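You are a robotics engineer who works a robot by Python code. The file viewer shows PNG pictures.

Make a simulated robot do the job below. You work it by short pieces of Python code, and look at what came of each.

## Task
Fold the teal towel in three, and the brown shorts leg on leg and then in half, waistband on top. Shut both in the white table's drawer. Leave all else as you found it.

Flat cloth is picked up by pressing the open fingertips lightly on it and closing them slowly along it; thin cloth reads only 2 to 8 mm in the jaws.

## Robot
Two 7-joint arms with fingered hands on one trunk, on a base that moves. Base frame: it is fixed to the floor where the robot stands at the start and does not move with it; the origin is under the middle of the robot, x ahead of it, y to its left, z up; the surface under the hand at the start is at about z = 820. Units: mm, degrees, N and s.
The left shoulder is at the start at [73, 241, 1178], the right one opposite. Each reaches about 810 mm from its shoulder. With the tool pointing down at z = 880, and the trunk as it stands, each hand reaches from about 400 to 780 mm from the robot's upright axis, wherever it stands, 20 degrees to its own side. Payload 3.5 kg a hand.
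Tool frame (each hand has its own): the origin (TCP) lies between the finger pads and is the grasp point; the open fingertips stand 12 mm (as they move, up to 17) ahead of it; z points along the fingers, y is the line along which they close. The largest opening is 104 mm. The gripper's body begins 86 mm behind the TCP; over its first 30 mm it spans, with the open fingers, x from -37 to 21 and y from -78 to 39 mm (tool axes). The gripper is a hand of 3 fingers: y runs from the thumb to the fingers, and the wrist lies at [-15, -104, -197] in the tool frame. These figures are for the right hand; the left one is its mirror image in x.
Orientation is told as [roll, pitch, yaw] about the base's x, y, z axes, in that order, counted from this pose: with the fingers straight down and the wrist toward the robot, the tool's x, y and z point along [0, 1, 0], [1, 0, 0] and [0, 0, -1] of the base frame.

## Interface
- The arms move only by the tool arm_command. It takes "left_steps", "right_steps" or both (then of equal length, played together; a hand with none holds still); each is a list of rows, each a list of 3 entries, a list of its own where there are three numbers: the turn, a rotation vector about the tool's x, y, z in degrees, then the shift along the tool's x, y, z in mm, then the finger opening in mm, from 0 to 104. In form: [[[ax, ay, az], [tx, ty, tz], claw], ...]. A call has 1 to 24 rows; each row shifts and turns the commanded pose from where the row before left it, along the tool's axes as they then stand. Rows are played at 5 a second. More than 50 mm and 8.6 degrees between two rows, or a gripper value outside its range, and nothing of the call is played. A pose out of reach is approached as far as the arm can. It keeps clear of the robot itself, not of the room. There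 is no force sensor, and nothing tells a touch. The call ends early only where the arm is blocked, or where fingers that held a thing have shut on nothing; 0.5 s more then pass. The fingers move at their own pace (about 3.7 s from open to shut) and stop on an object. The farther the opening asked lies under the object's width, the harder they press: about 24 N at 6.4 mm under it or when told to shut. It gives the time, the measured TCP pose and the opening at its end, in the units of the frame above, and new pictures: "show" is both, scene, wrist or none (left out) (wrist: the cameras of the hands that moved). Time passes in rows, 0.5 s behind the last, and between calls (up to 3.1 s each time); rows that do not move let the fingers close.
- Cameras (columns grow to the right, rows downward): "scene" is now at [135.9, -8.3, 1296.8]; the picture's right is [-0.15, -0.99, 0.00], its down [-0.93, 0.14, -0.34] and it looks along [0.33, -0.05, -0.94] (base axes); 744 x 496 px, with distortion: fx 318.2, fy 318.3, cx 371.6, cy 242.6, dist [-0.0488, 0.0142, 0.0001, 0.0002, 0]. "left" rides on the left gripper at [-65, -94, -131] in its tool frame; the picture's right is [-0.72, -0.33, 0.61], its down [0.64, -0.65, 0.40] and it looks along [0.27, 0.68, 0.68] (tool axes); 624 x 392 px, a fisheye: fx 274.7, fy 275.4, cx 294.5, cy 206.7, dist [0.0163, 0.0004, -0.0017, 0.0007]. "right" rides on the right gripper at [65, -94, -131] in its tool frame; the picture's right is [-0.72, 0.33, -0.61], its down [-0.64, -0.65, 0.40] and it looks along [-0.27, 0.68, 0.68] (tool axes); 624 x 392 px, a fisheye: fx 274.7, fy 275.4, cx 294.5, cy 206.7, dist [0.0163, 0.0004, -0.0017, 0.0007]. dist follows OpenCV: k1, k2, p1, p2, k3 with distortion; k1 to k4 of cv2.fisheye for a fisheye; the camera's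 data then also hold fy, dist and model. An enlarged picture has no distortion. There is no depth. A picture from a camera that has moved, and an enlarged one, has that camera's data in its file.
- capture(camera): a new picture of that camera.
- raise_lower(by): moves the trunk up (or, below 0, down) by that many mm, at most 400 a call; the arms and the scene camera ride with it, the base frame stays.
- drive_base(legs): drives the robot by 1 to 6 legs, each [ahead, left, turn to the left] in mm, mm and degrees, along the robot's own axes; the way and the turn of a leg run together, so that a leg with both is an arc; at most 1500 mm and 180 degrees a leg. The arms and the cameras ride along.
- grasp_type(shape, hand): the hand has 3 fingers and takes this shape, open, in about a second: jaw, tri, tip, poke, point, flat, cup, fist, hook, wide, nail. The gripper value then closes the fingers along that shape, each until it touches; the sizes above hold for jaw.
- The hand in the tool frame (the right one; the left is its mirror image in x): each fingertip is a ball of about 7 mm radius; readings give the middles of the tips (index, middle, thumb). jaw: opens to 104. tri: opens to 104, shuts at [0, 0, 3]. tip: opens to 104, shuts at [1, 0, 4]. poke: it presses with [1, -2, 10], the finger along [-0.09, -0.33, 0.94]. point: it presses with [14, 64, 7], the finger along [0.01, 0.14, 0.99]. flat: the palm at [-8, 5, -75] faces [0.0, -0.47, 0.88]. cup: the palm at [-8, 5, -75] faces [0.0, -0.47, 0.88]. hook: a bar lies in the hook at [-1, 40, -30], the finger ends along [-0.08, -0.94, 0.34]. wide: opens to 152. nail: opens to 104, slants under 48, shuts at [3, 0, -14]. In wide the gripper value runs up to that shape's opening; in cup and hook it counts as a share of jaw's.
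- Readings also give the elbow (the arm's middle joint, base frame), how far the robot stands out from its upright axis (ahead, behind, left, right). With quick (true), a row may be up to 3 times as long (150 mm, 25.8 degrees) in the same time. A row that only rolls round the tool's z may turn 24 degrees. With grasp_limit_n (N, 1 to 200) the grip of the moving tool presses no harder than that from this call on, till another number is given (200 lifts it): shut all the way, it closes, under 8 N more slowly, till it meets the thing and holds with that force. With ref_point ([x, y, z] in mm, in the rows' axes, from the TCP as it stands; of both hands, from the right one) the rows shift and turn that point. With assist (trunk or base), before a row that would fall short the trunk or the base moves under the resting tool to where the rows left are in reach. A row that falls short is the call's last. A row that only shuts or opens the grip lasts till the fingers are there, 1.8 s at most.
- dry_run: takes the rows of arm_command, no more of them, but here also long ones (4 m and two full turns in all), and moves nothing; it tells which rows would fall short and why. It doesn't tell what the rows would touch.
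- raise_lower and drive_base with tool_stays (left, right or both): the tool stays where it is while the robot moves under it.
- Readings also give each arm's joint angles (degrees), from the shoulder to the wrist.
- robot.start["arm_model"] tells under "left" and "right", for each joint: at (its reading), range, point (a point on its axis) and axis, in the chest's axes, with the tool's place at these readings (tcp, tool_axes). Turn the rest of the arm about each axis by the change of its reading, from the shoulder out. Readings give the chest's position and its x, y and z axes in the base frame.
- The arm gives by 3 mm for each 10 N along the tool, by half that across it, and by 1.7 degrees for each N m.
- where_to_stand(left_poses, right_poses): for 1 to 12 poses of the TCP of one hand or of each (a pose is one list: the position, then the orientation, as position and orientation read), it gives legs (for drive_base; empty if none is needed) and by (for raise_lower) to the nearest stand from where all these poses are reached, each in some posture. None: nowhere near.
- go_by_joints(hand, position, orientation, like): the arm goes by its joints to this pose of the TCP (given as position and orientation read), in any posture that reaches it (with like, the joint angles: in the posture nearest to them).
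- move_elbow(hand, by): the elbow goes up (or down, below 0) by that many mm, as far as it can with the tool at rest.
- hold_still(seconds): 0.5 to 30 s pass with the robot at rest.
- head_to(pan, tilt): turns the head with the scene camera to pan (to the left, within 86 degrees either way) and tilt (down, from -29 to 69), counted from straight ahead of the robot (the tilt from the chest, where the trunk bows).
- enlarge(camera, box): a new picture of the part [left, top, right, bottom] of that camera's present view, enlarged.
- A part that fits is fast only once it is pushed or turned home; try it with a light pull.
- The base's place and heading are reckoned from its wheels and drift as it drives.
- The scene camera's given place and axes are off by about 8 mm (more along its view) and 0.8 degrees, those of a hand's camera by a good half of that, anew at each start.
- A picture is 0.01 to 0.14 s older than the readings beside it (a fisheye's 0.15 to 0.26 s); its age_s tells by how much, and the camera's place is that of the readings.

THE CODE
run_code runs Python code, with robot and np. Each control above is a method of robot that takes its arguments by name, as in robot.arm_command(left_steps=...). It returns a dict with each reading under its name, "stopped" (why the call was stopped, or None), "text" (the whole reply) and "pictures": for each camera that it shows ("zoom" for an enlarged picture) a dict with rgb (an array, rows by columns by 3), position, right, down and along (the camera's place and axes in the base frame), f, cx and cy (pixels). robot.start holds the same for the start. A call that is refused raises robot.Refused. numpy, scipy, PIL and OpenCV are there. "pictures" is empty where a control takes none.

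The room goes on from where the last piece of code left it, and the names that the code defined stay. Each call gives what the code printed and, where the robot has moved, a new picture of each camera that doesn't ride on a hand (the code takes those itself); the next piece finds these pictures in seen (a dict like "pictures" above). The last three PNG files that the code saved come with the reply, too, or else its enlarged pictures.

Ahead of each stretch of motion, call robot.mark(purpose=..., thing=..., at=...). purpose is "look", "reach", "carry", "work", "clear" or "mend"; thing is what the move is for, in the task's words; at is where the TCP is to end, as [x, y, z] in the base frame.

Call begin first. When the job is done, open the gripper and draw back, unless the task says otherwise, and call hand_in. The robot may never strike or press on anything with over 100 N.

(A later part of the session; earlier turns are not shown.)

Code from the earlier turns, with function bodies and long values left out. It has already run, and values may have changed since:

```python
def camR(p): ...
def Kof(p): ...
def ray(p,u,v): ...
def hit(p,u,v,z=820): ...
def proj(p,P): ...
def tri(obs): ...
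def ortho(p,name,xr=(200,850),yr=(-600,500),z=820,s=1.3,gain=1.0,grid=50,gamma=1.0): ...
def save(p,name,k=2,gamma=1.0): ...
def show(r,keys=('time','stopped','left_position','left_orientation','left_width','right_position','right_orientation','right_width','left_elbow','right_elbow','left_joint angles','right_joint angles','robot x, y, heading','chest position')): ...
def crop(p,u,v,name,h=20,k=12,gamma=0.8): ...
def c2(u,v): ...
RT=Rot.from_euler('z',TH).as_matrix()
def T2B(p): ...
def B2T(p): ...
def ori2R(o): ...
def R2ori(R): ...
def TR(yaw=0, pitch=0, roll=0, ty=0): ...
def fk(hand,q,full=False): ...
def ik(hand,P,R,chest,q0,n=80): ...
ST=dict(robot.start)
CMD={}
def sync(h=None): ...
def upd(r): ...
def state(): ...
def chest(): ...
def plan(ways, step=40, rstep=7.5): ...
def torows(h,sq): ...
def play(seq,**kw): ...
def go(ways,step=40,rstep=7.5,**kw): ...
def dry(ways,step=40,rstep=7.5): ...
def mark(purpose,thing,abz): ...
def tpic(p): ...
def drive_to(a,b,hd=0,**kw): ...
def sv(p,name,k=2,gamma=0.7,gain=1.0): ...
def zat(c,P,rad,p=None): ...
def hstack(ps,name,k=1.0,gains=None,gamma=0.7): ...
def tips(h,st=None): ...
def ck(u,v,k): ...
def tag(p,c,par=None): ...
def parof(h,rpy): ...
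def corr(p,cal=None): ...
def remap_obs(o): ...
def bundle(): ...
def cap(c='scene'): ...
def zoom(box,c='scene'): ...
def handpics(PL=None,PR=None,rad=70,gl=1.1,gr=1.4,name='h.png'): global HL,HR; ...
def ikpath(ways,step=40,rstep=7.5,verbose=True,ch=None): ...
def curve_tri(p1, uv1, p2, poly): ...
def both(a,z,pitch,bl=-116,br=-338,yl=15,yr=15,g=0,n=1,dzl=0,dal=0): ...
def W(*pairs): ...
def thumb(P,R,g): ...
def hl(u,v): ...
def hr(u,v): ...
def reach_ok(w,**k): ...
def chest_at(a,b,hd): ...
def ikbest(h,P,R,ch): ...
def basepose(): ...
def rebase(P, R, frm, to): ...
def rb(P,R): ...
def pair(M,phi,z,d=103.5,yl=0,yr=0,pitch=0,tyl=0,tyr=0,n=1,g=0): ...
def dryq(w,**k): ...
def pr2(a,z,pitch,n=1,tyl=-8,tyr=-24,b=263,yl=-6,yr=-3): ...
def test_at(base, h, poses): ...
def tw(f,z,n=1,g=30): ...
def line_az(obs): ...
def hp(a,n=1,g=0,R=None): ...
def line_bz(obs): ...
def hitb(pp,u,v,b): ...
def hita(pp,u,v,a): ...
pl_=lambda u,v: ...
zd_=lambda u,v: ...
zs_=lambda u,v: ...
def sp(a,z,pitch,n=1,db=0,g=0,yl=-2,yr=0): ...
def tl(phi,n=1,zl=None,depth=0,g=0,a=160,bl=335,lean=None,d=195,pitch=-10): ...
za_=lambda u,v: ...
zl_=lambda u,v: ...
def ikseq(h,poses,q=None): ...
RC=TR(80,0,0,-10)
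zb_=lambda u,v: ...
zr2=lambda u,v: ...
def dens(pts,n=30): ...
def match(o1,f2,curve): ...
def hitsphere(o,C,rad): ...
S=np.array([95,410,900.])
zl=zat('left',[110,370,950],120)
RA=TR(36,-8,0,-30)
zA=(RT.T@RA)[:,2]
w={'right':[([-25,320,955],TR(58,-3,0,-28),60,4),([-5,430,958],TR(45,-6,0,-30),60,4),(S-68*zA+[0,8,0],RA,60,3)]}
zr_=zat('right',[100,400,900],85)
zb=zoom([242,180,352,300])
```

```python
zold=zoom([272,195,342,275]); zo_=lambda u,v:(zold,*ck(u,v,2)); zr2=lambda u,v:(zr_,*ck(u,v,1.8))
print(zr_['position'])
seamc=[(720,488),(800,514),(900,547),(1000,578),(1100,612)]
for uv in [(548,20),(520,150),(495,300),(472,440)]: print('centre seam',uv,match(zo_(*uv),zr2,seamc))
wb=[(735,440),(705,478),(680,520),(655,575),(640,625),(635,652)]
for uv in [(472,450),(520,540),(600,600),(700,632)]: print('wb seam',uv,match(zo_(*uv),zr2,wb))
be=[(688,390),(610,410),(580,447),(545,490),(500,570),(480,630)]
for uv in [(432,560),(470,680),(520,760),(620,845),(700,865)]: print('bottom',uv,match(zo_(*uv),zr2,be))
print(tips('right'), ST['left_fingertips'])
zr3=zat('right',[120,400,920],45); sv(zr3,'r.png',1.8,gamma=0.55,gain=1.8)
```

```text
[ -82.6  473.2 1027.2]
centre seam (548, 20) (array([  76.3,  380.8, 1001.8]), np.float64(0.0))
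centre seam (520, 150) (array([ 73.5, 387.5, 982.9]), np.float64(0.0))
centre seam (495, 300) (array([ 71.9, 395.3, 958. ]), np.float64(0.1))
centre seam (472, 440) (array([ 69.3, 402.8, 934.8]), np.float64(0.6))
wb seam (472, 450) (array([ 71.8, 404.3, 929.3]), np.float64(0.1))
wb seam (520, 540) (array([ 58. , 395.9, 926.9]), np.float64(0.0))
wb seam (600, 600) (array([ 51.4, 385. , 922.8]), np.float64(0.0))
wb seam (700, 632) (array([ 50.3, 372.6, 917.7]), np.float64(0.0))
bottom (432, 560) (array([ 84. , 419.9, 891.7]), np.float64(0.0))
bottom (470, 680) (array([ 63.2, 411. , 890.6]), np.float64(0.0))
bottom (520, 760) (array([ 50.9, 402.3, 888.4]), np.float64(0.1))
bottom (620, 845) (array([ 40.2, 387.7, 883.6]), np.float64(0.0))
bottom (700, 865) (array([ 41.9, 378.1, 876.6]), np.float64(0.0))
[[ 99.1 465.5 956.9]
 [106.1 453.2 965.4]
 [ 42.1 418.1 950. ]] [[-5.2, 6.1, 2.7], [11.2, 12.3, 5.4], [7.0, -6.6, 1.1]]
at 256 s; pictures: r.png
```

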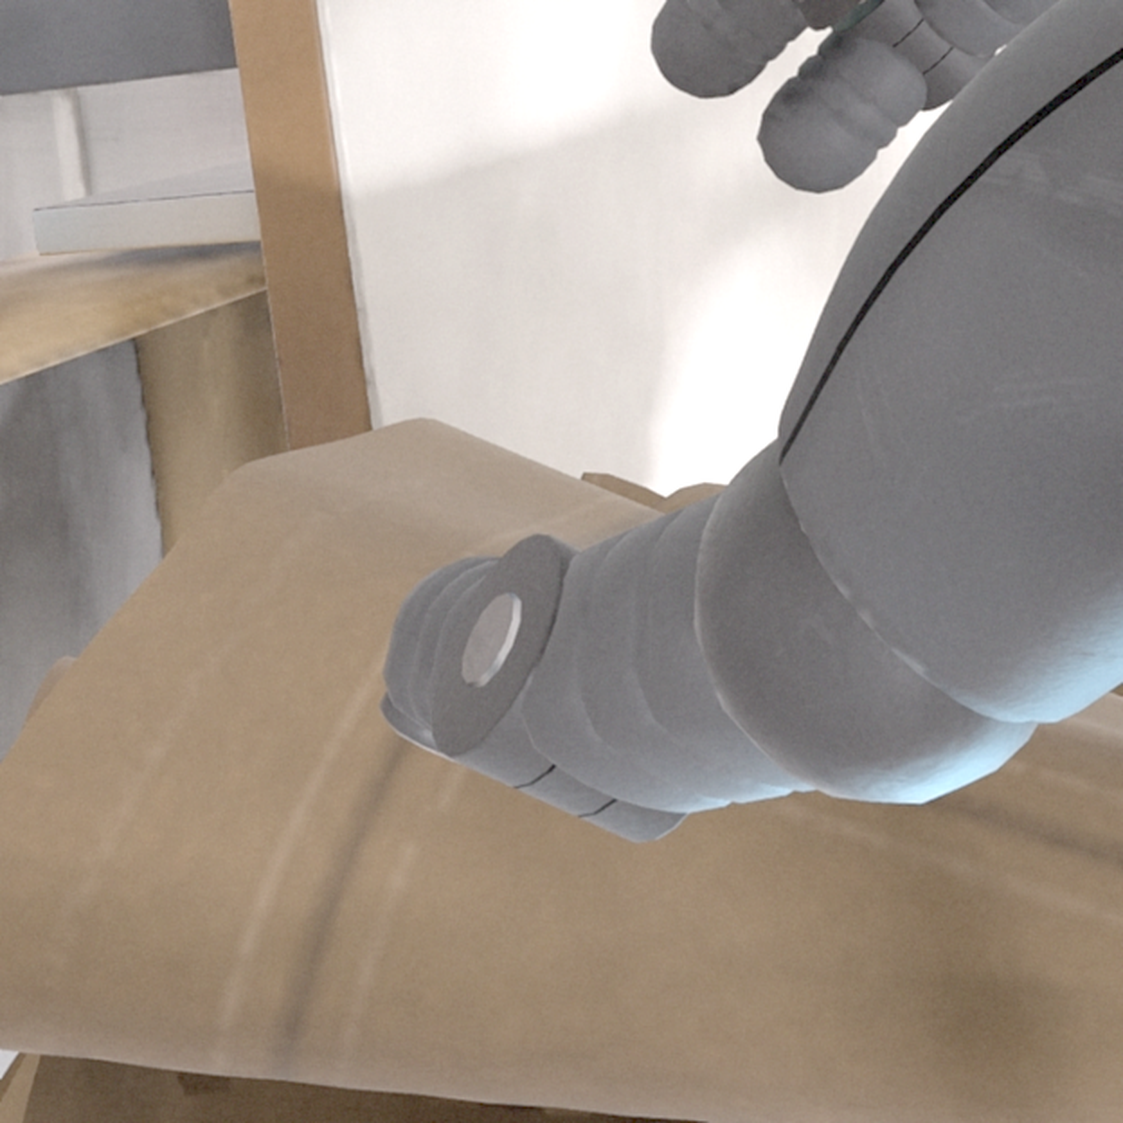

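```python
RA=TR(32,-4,0,-35); tt=np.array([0.848,0.53,0]); nn=np.array([-0.53,0.848,0]); Sc=np.array([68,408.5,912.])
PA=Sc-26*nn+2*tt
w={'right':[(Sc+14*nn+2*tt+[0,0,26],TR(34,-7,0,-31),80,4),(PA,RA,80,5)]}
if reach_ok(w):
    r=go(w); state(); print(tips('right'))
zr3=zat('right',PA,60); sv(zr3,'r.png',1.8,gamma=0.55,gain=1.8)
```

```text
9 rows: every row is in reach
right fingertips at the last pose, as now bent (base frame): [[254.0, 341.0, 907.0], [256.0, 328.0, 917.0], [182.0, 323.0, 906.0]]
t 258.7 stopped None
left abz [ 131.2  334.  1090.5] rpy [-10.   -0.2  79.8] w 3.4 | cmd [ 130.  335. 1090.] 0.0 | q [123.8, 0.2, -108.5, 69.5, 90.3, -107.6, 143.1] elb [ -84.   475.5 1300. ]
right abz [ 85.  387.5 910.9] rpy [-34.9  -4.1  32.1] w 79.2 | cmd [ 83.5 387.5 912. ] 80.0 | q [81.8, -16.3, -93.4, 73.5, 22.1, -91.4, 49.0] elb [ -89.5  132.7 1097. ]
base [-436.   259.2] 0.6000000000000014 chest [-379.1  259.5 1182.1] [0.9257, -0.3483, -0.1475] trunk [-276.0, 478.0]
[[123.2 414.3 907.8]
 [130.6 402.  916.8]
 [ 46.4 361.1 904.9]]
at 259 s; pictures: scene, r.png
```

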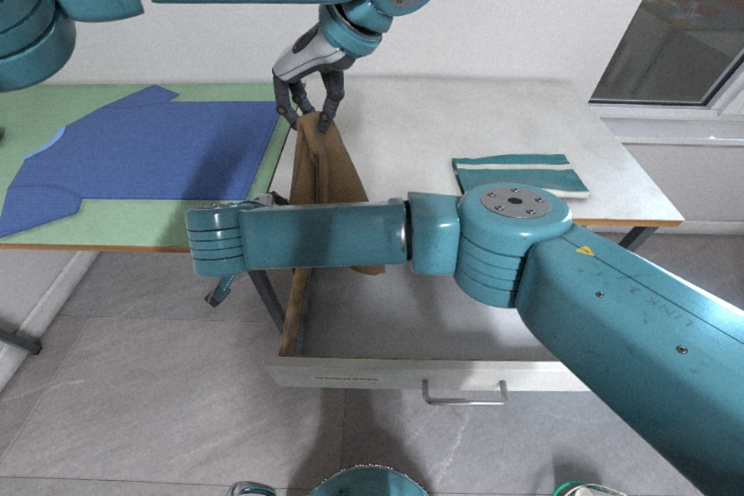

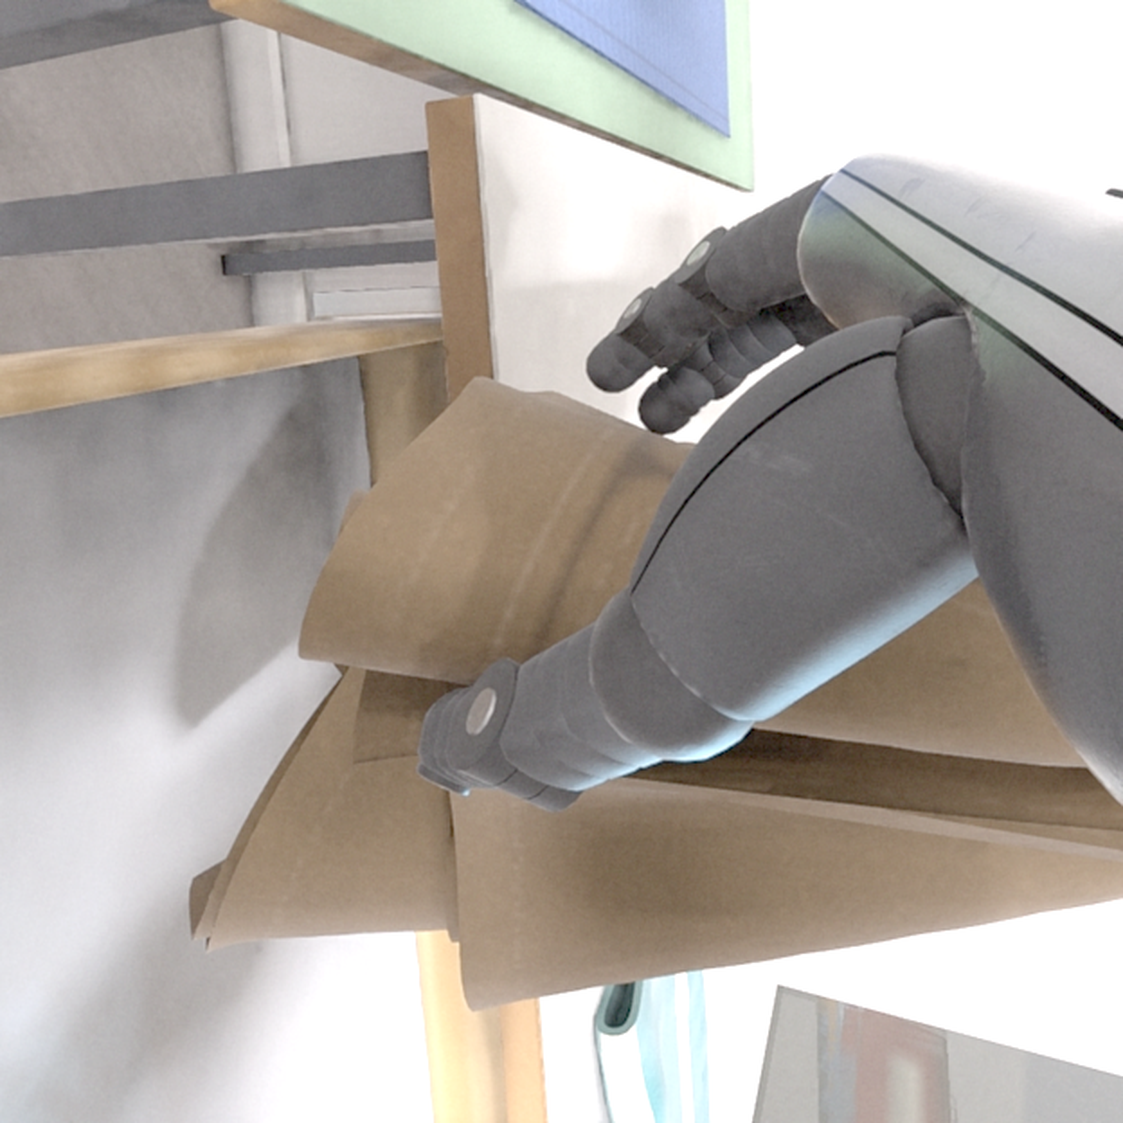

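```python
w={'right':[(PA-3*nn,RA,8,15),(None,None,0,2),(None,None,0,1)]}
r=go(w); state(); print(ST['right_fingertips'])
zr3=zat('right',PA,60); sv(zr3,'r.png',1.8,gamma=0.55,gain=1.8)
zl=zat('left',[90,380,930],100); sv(zl,'l.png',1.6,gamma=0.7,gain=1.2)
```

```text
t 265.7 stopped None
left abz [ 131.2  334.1 1090.2] rpy [-10.   -0.2  79.8] w 3.4 | cmd [ 130.  335. 1090.] 0.0 | q [123.8, 0.2, -108.5, 69.6, 90.3, -107.6, 143.2] elb [ -84.   475.5 1300. ]
right abz [ 86.4 385.  911.8] rpy [-34.9  -4.1  32.1] w 7.1 | cmd [ 85.1 385.  912. ] 0.0 | q [81.9, -15.7, -93.3, 74.1, 22.1, -91.5, 48.9] elb [ -88.4  129.9 1097. ]
base [-436.   259.2] 0.6000000000000014 chest [-379.1  259.6 1182.1] [0.9257, -0.3483, -0.1475] trunk [-276.0, 478.0]
[[11.8, 8.3, 2.8], [-10.5, 11.5, 3.5], [2.7, -6.7, 1.4]]
at 267 s; pictures: scene, r.png, l.png
```

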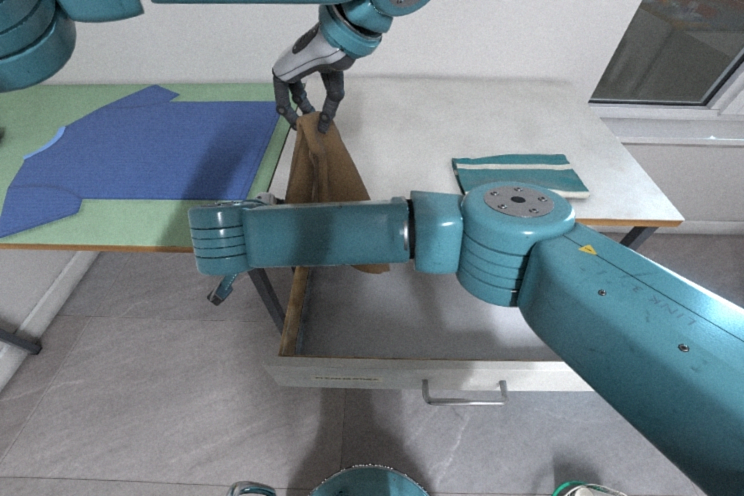

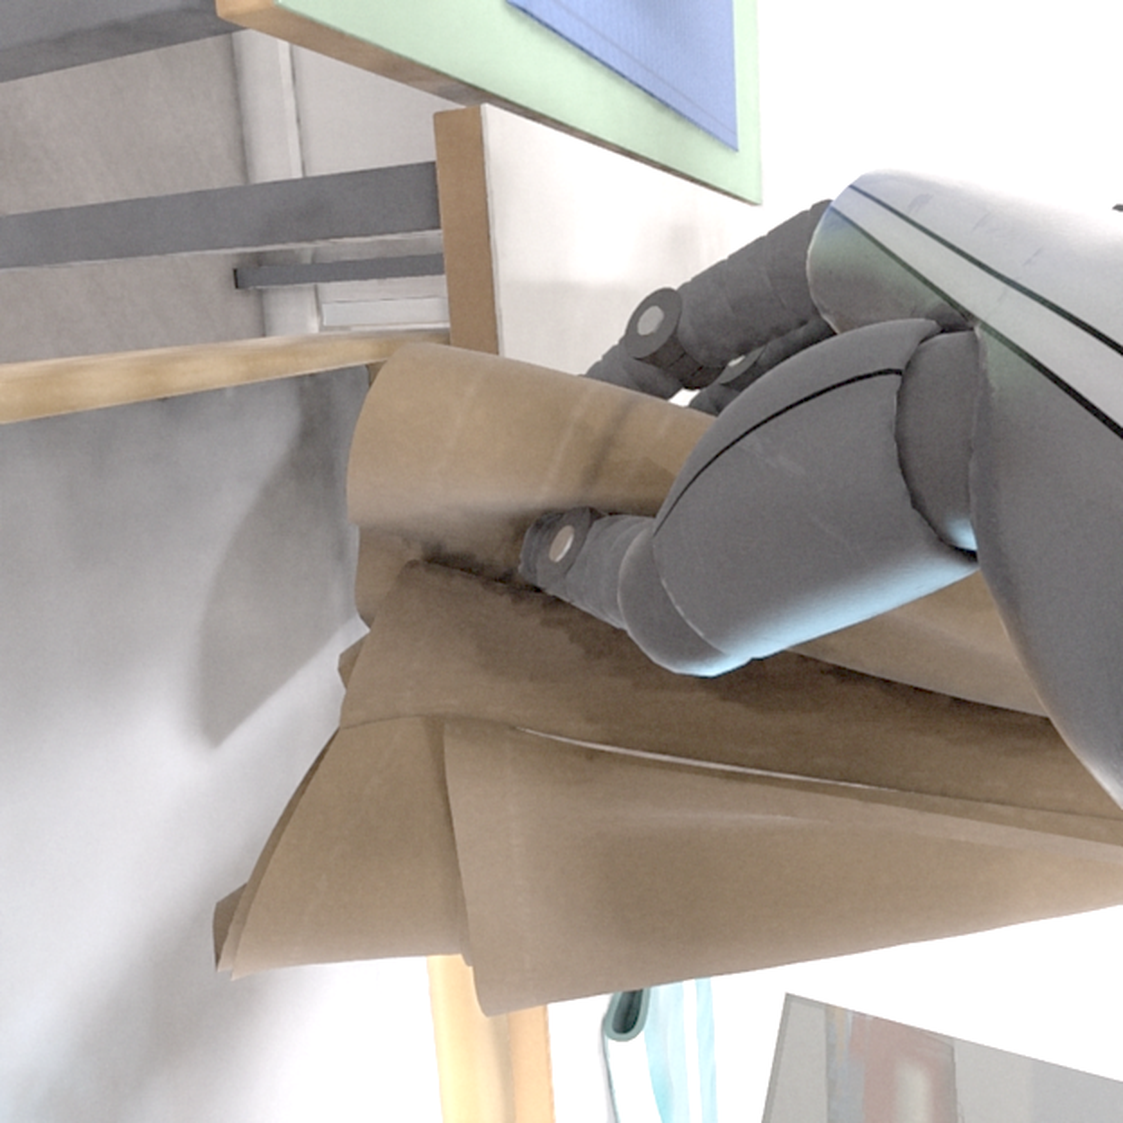

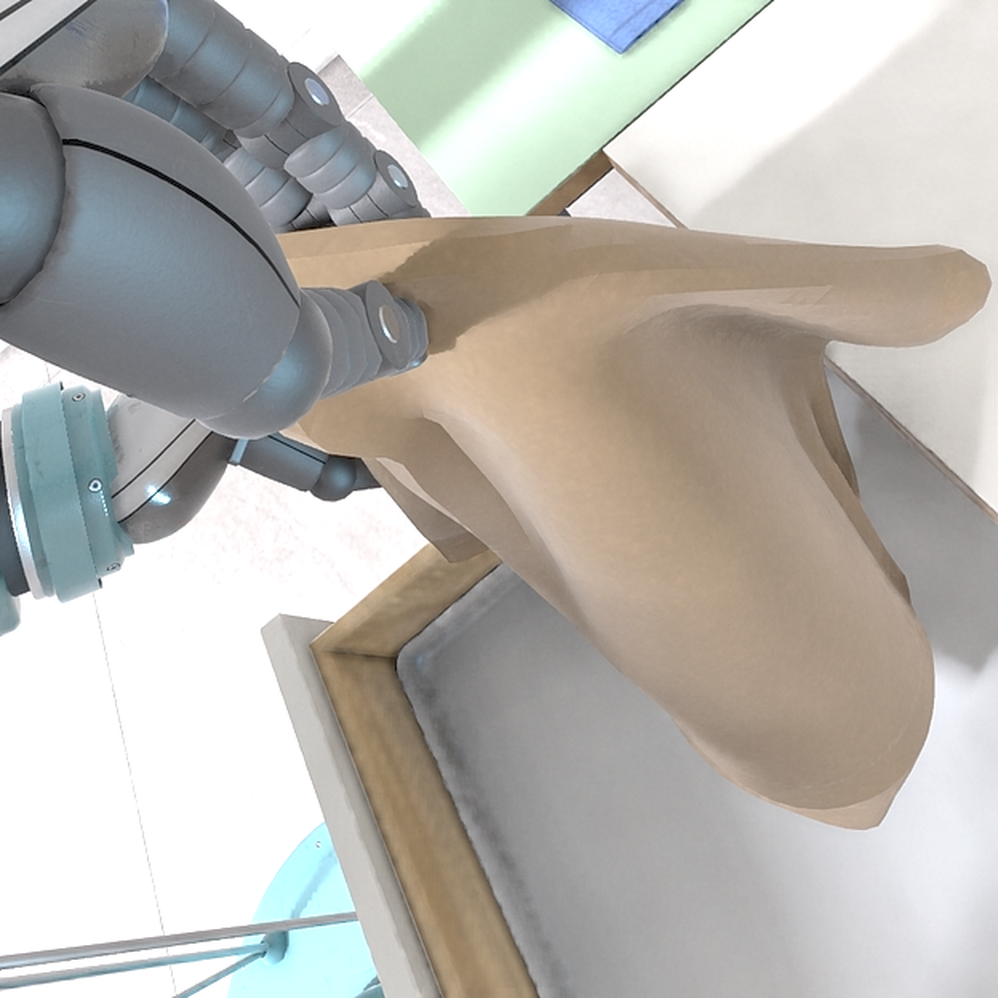

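```python
def cpos(C,az,el,d=186): 
    az,el=np.radians([az,el]); return np.array(C)+d*np.array([np.cos(az)*np.cos(el),np.sin(az)*np.cos(el),np.sin(el)])
C0=[130,335,1090]; C1=[150,350,1088]; C2=[172,368,1085]; C3=[180,372,1080]
w={'left':[(C0,RC,0,3),(C1,RC,0,4),(C2,RC,0,4),(C3,RC,0,3)],
   'right':[(cpos(C0,155,-58),TR(48,-3,0,-35),0),(cpos(C1,185,-42),TR(70,0,0,-35),0),(cpos(C2,212,-20),TR(85,0,0,-35),0),(cpos(C3,224,0),TR(88,0,0,-35),0)]}
print([np.round(x[0]) for x in w['right']])
if reach_ok(w):
    mark('mend','brown shorts',w['right'][-1][0])
    r=go(w); state()
pp=cap('scene'); sv(pp,'s.png',2)
handpics([110,300,950],[110,300,950],rad=170,gl=1.2,gr=1.5)
```

```text
[array([ 41., 377., 932.]), array([ 12., 338., 964.]), array([  24.,  275., 1021.]), array([  46.,  243., 1080.])]
14 rows: every row is in reach
left fingertips at the last pose, as now bent (base frame): [[310.0, 284.0, 1078.0], [300.0, 297.0, 1074.0], [293.0, 279.0, 1078.0]]
right fingertips at the last pose, as now bent (base frame): [[127.0, 219.0, 1071.0], [145.0, 216.0, 1083.0], [127.0, 204.0, 1078.0]]
t 270.5 stopped None
left abz [ 179.4  368.8 1081.8] rpy [-9.6  0.3 79.8] w 3.4 | cmd [ 180.  372. 1080.] 0.0 | q [120.7, 1.0, -110.5, 58.8, 85.9, -103.8, 132.4] elb [ -77.2  480.2 1282. ]
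right abz [  48.4  244.2 1079.5] rpy [-34.7   0.   88.3] w 5.1 | cmd [  46.2  242.8 1080. ] 0.0 | q [103.0, 35.3, -80.0, 121.3, 68.8, -60.0, -6.6] elb [ -94.9 -129.6 1203. ]
base [-436.   259.2] 0.6000000000000014 chest [-378.7  259.6 1180.4] [0.9255, -0.3482, -0.1489] trunk [-276.0, 478.0]
at 272 s; pictures: scene, s.png, h.png
```

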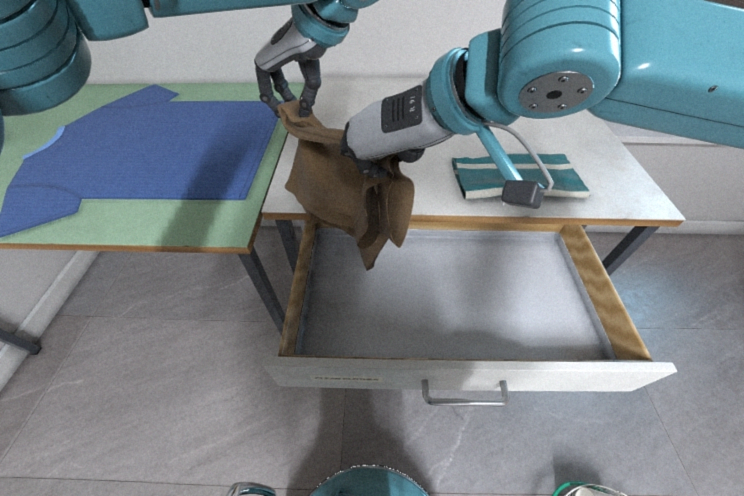

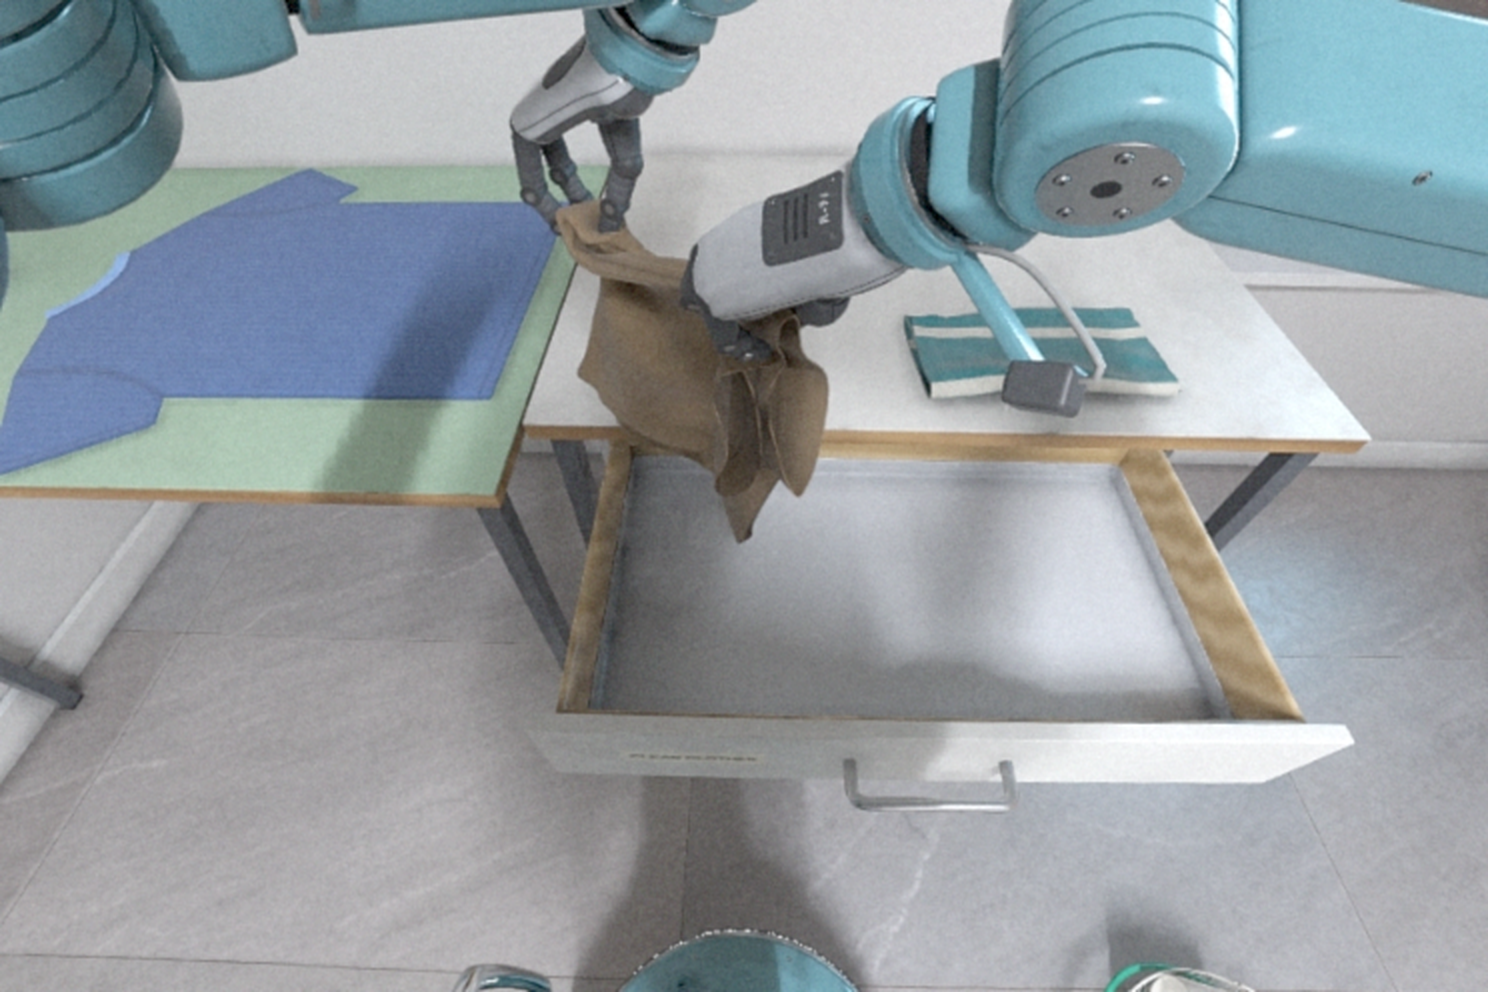

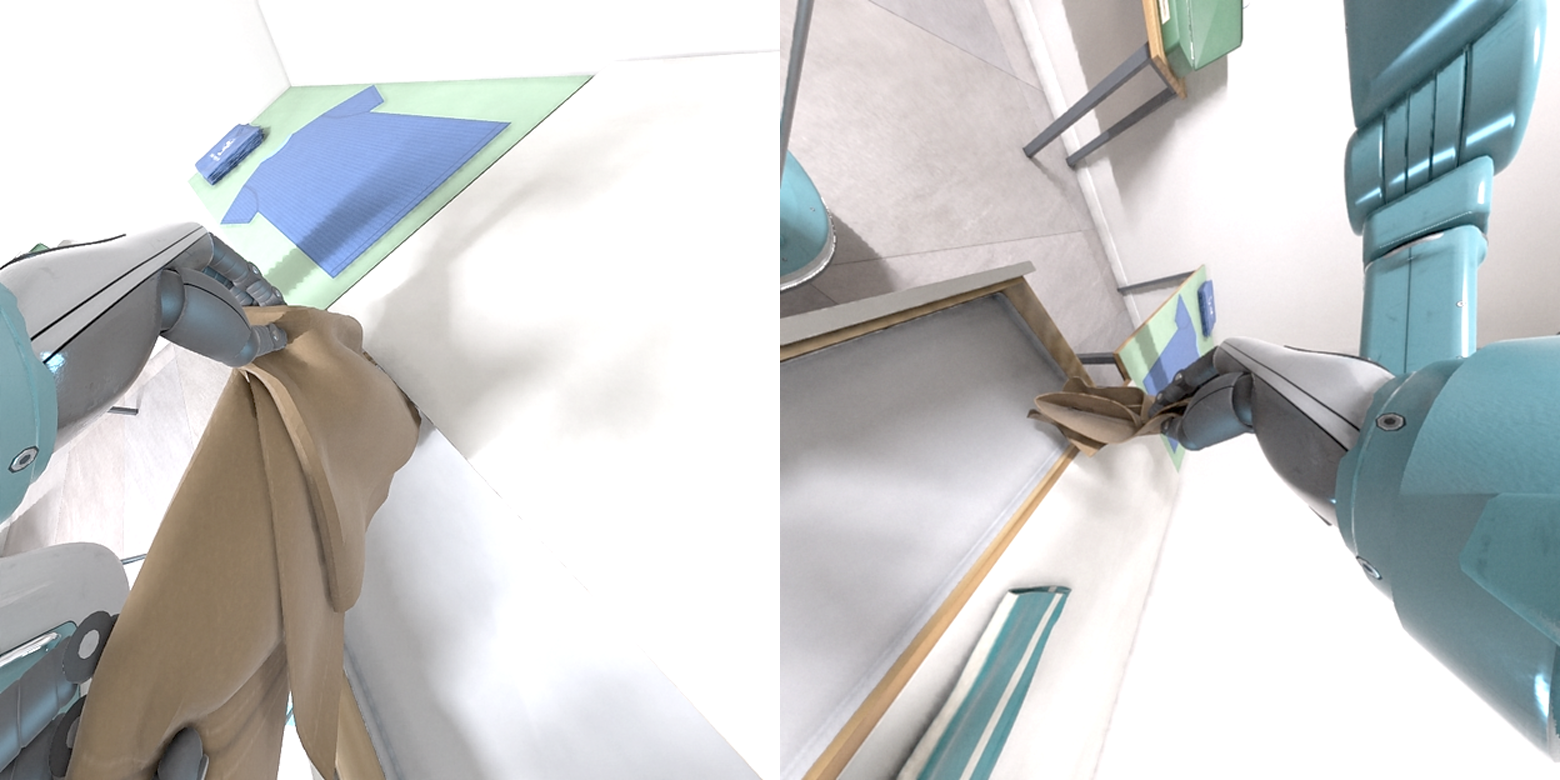

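```python
za=zoom([275,90,435,280]); sv(za,'z.png',2.0,gamma=0.55,gain=1.7)
zr3=zat('right',[60,255,1010],75); sv(zr3,'r.png',1.8,gamma=0.55,gain=1.6)
pl=cap('left'); sv(pl,'l.png',2.2,gamma=0.7,gain=1.2)
```

```text
at 273 s; pictures: z.png, r.png, l.png
```

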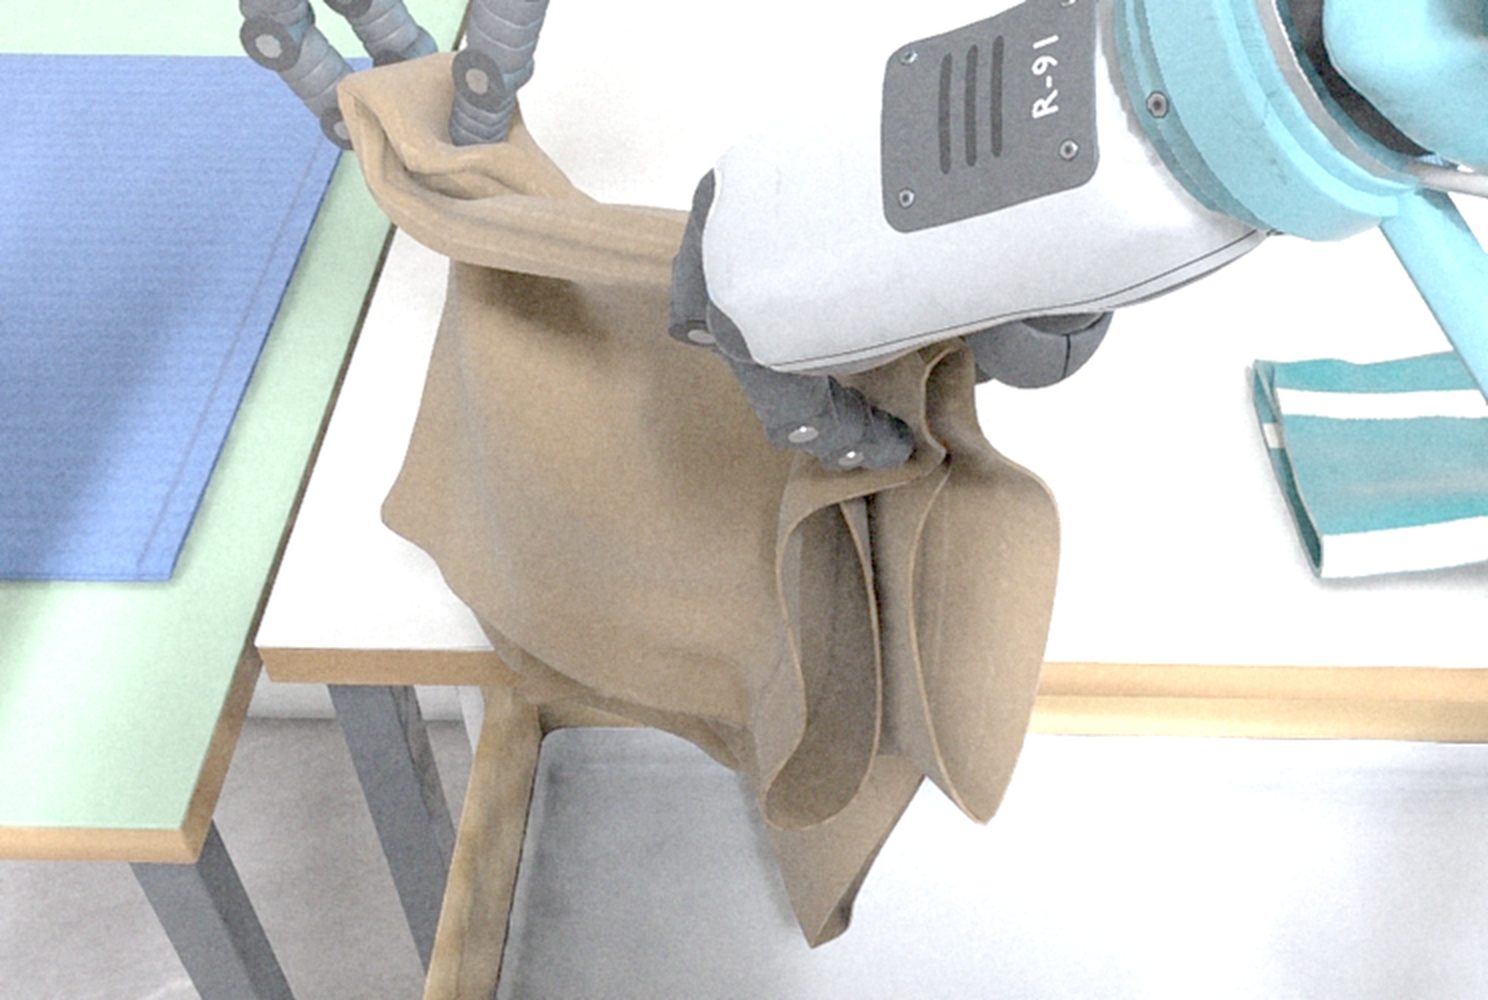

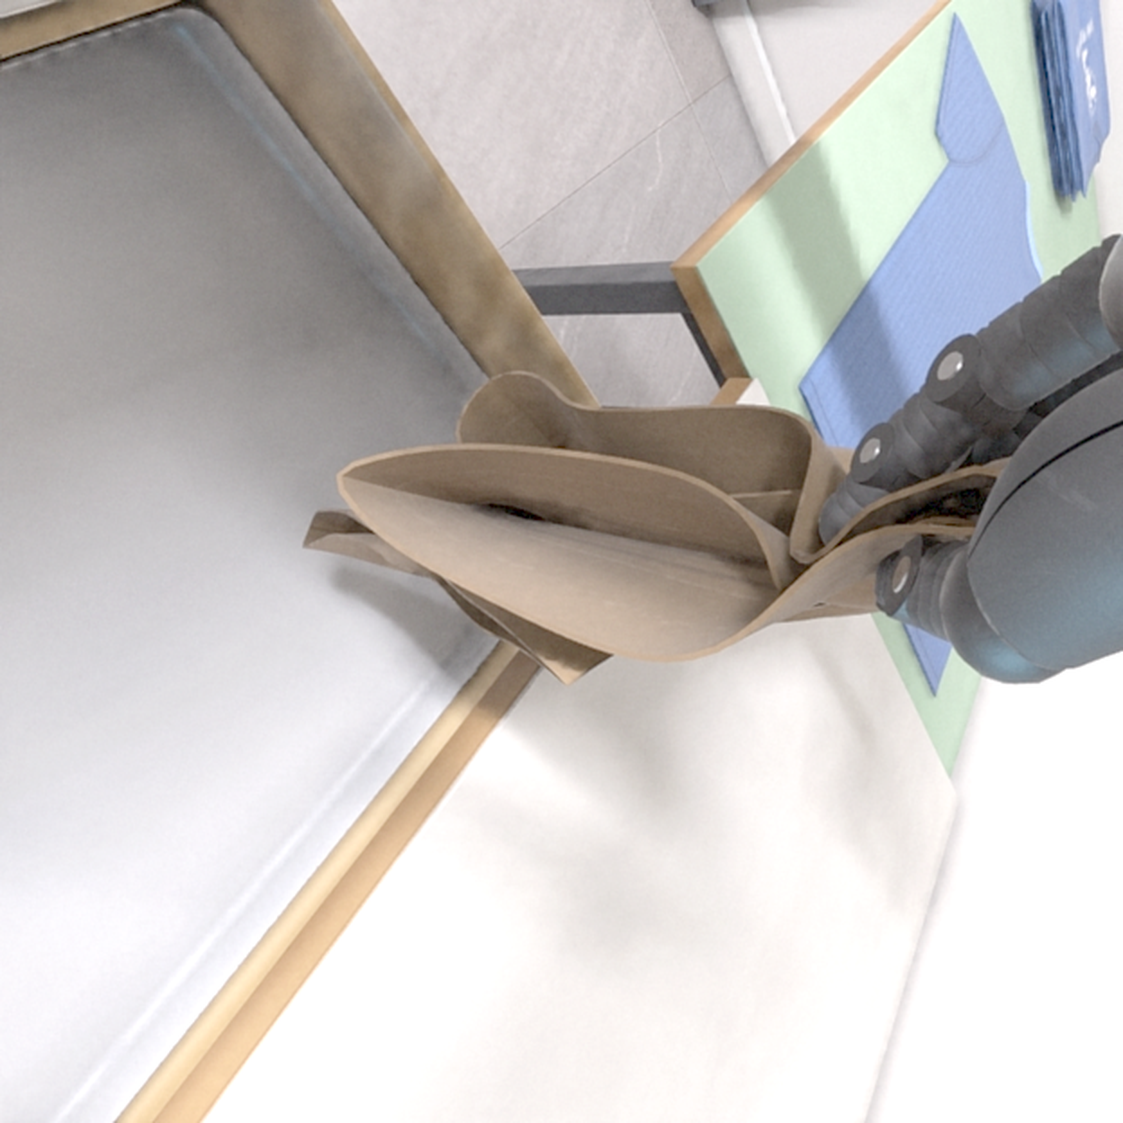

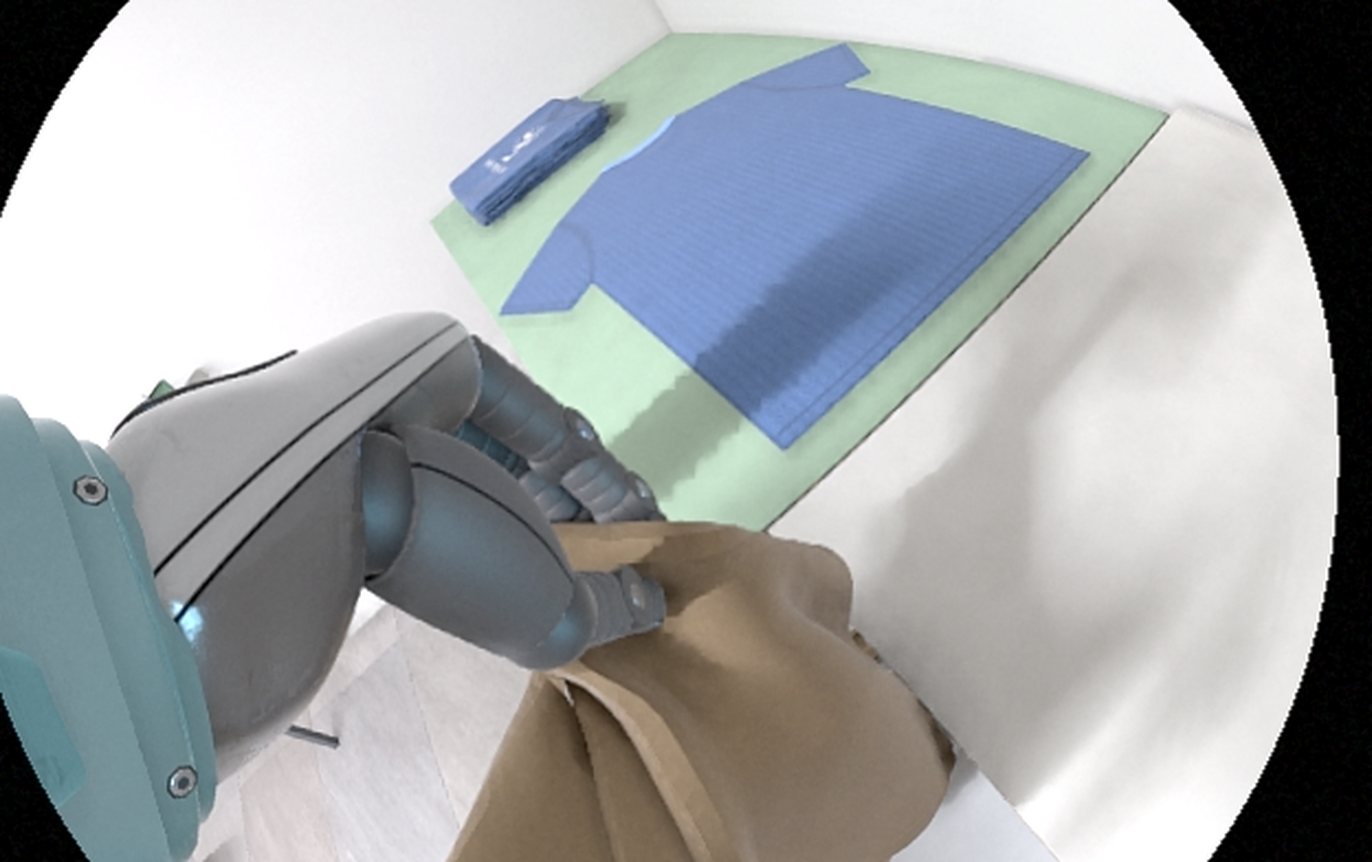

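```python
za=zoom([358,145,402,195]); sv(za,'z.png',2.0,gamma=0.55,gain=2.0)
zr3=zat('right',[42,244,1068],32); sv(zr3,'r.png',1.8,gamma=0.5,gain=1.8)
print(ST['right_fingertips'])
```

```text
[[12.2, 4.9, 2.3], [-10.6, 17.8, 4.9], [-5.5, -0.5, 0.6]]
at 273 s; pictures: z.png, r.png
```

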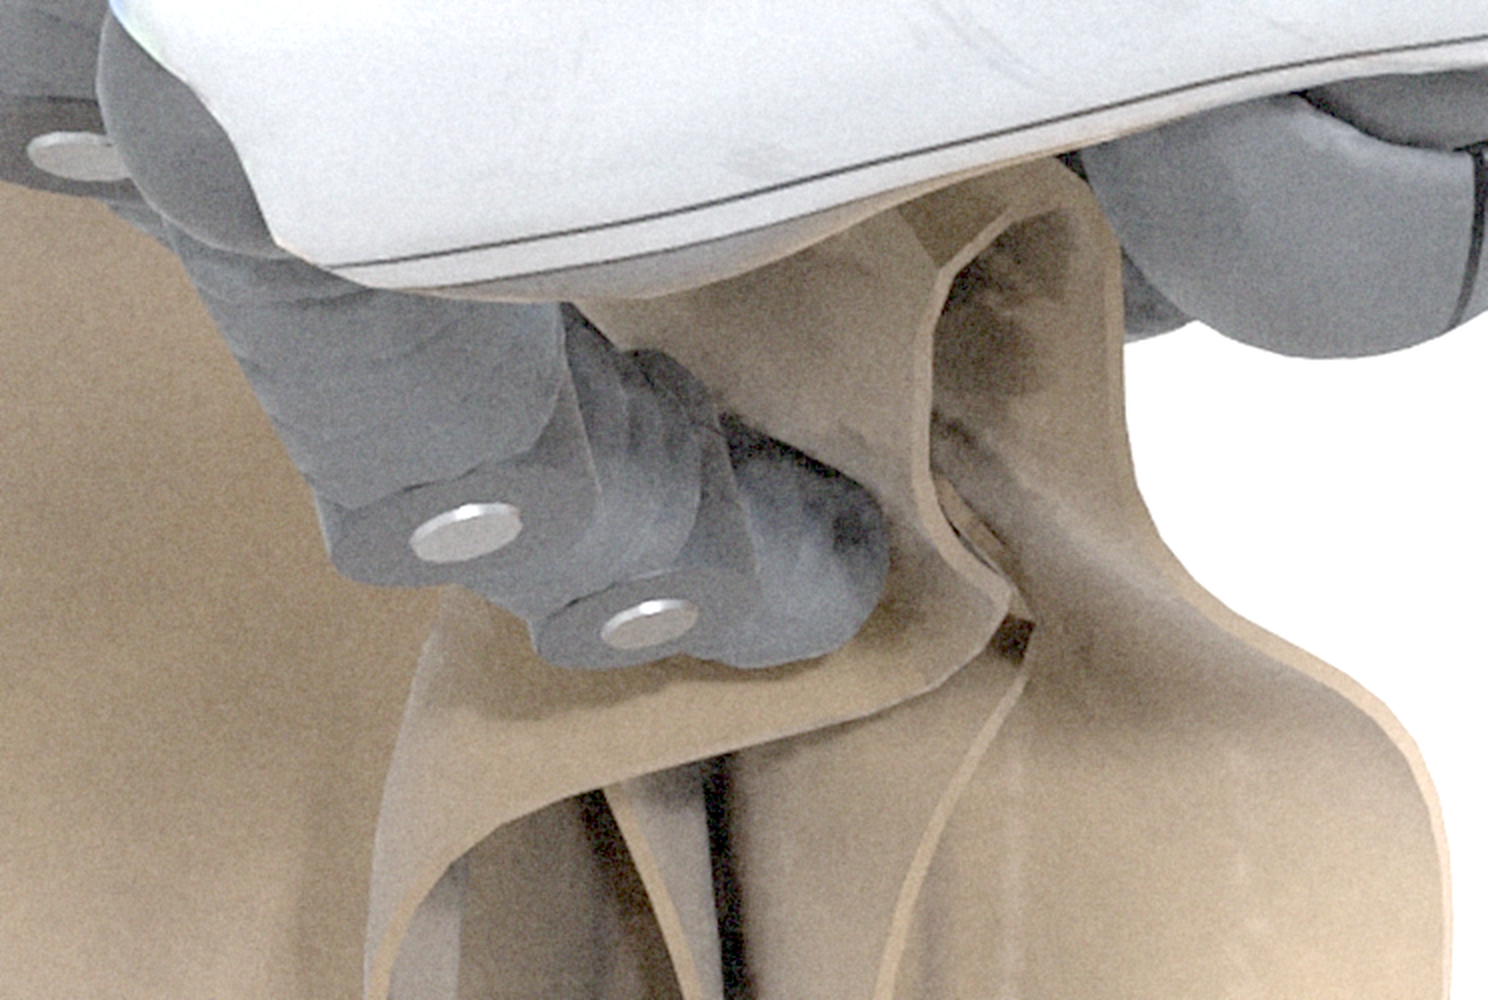

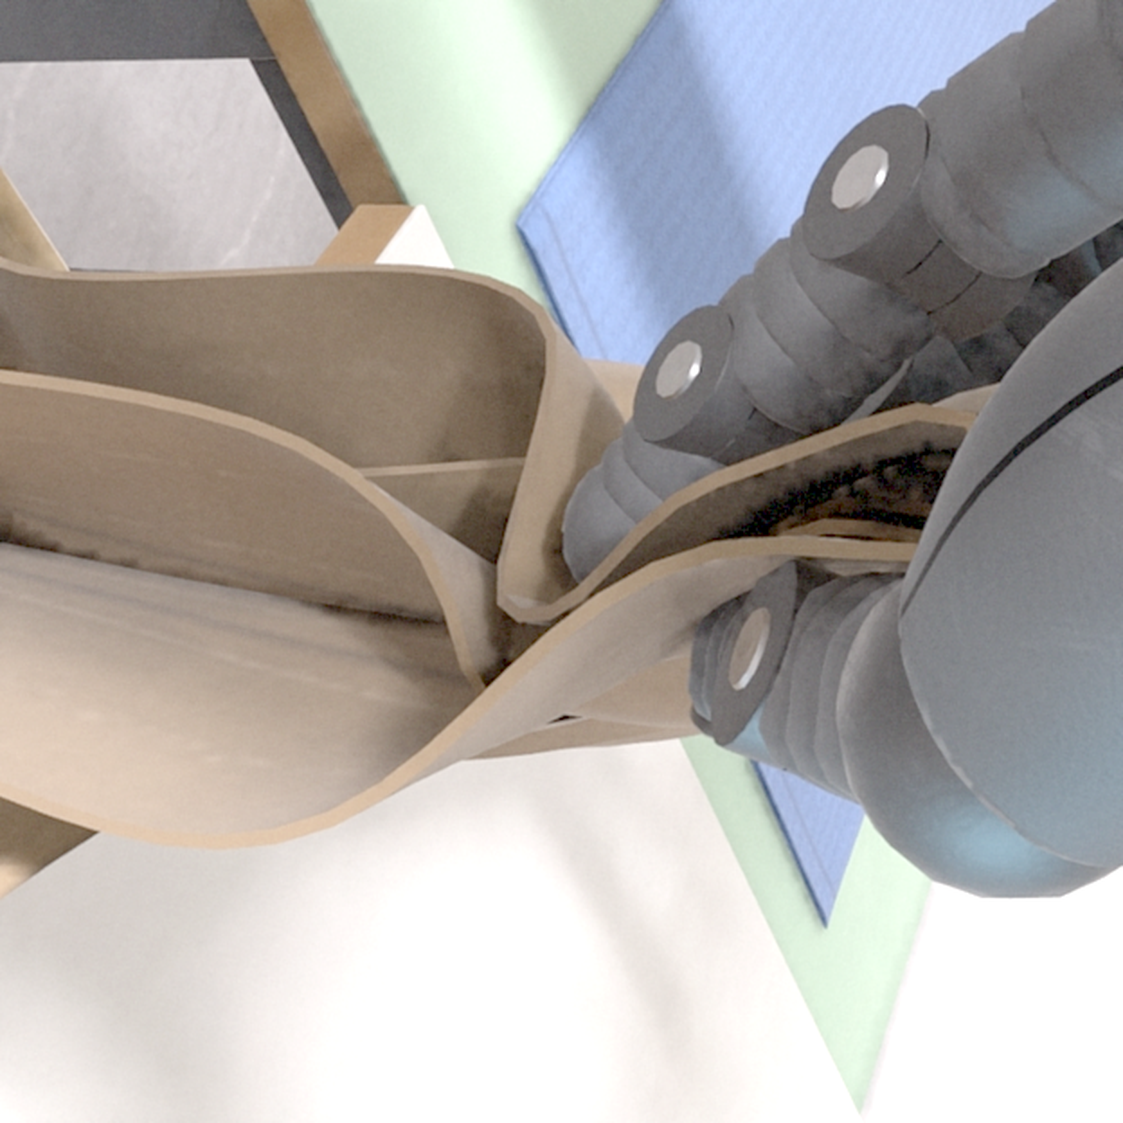

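```python
RA2=CMD['right'][1]
w={'left':[([166,358,1066],RC,0,2),(None,None,34,1),([185,400,1110],TR(72,0,0,-10),40,3),([170,490,1120],TR(35,-8,0,-15),50,4),([110,520,1080],TR(0,-15,0,-25),60,5),([90,470,1040],TR(-5,-15,0,-35),60,6)],
   'right':[([46,243,1086],RA2,0),(None,None,0),([46,235,1105],RA2,0),([55,200,1160],TR(70,-8,0,-32),0),([75,160,1210],TR(35,-25,0,-25),0),([90,130,1230],TR(0,-40,0,-15),0)]}
ok=reach_ok(w); ikpath(w)
if ok:
    mark('mend','brown shorts',[90,130,1230])
    r=go(w); state()
    r=upd(robot.hold_still(seconds=1.5))
pp=cap('scene'); sv(pp,'s.png',2)
```

```text
24 rows: every row is in reach
left fingertips at the last pose, as now bent (base frame): [[256.0, 397.0, 1042.0], [269.0, 405.0, 1034.0], [251.0, 413.0, 1034.0]]
right fingertips at the last pose, as now bent (base frame): [[140.0, 94.0, 1229.0], [143.0, 72.0, 1239.0], [127.0, 83.0, 1232.0]]
left worst 0.3 q [ 119.9   73.  -117.9  120.2   69.1  -20.7   64.4] elbow [-252.8  782.1 1205.8]
right worst 0.2 q [ 116.5   30.8  -78.7  126.3   34.7 -112.    75.7] elbow [ -98.1 -109.2 1267.2]
t 278.8 stopped None
left abz [  90.9  468.7 1040.6] rpy [-35.2 -15.   -5.1] w 58.1 | cmd [  90.  470. 1040.] 60.0 | q [119.3, 72.8, -117.5, 119.9, 69.6, -20.4, 64.0] elb [-251.9  781.7 1206. ]
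right abz [  91.9  130.1 1230.1] rpy [-14.8 -40.1  -0. ] w 2.0 | cmd [  90.  130. 1230.] 0.0 | q [119.4, 31.4, -82.1, 126.2, 36.5, -109.8, 78.3] elb [-103.9 -111.6 1279. ]
base [-436.   259.2] 0.6000000000000014 chest [-378.7  259.4 1181.2] [0.9256, -0.3482, -0.1483] trunk [-276.0, 478.0]
at 280 s; pictures: scene, s.png
```

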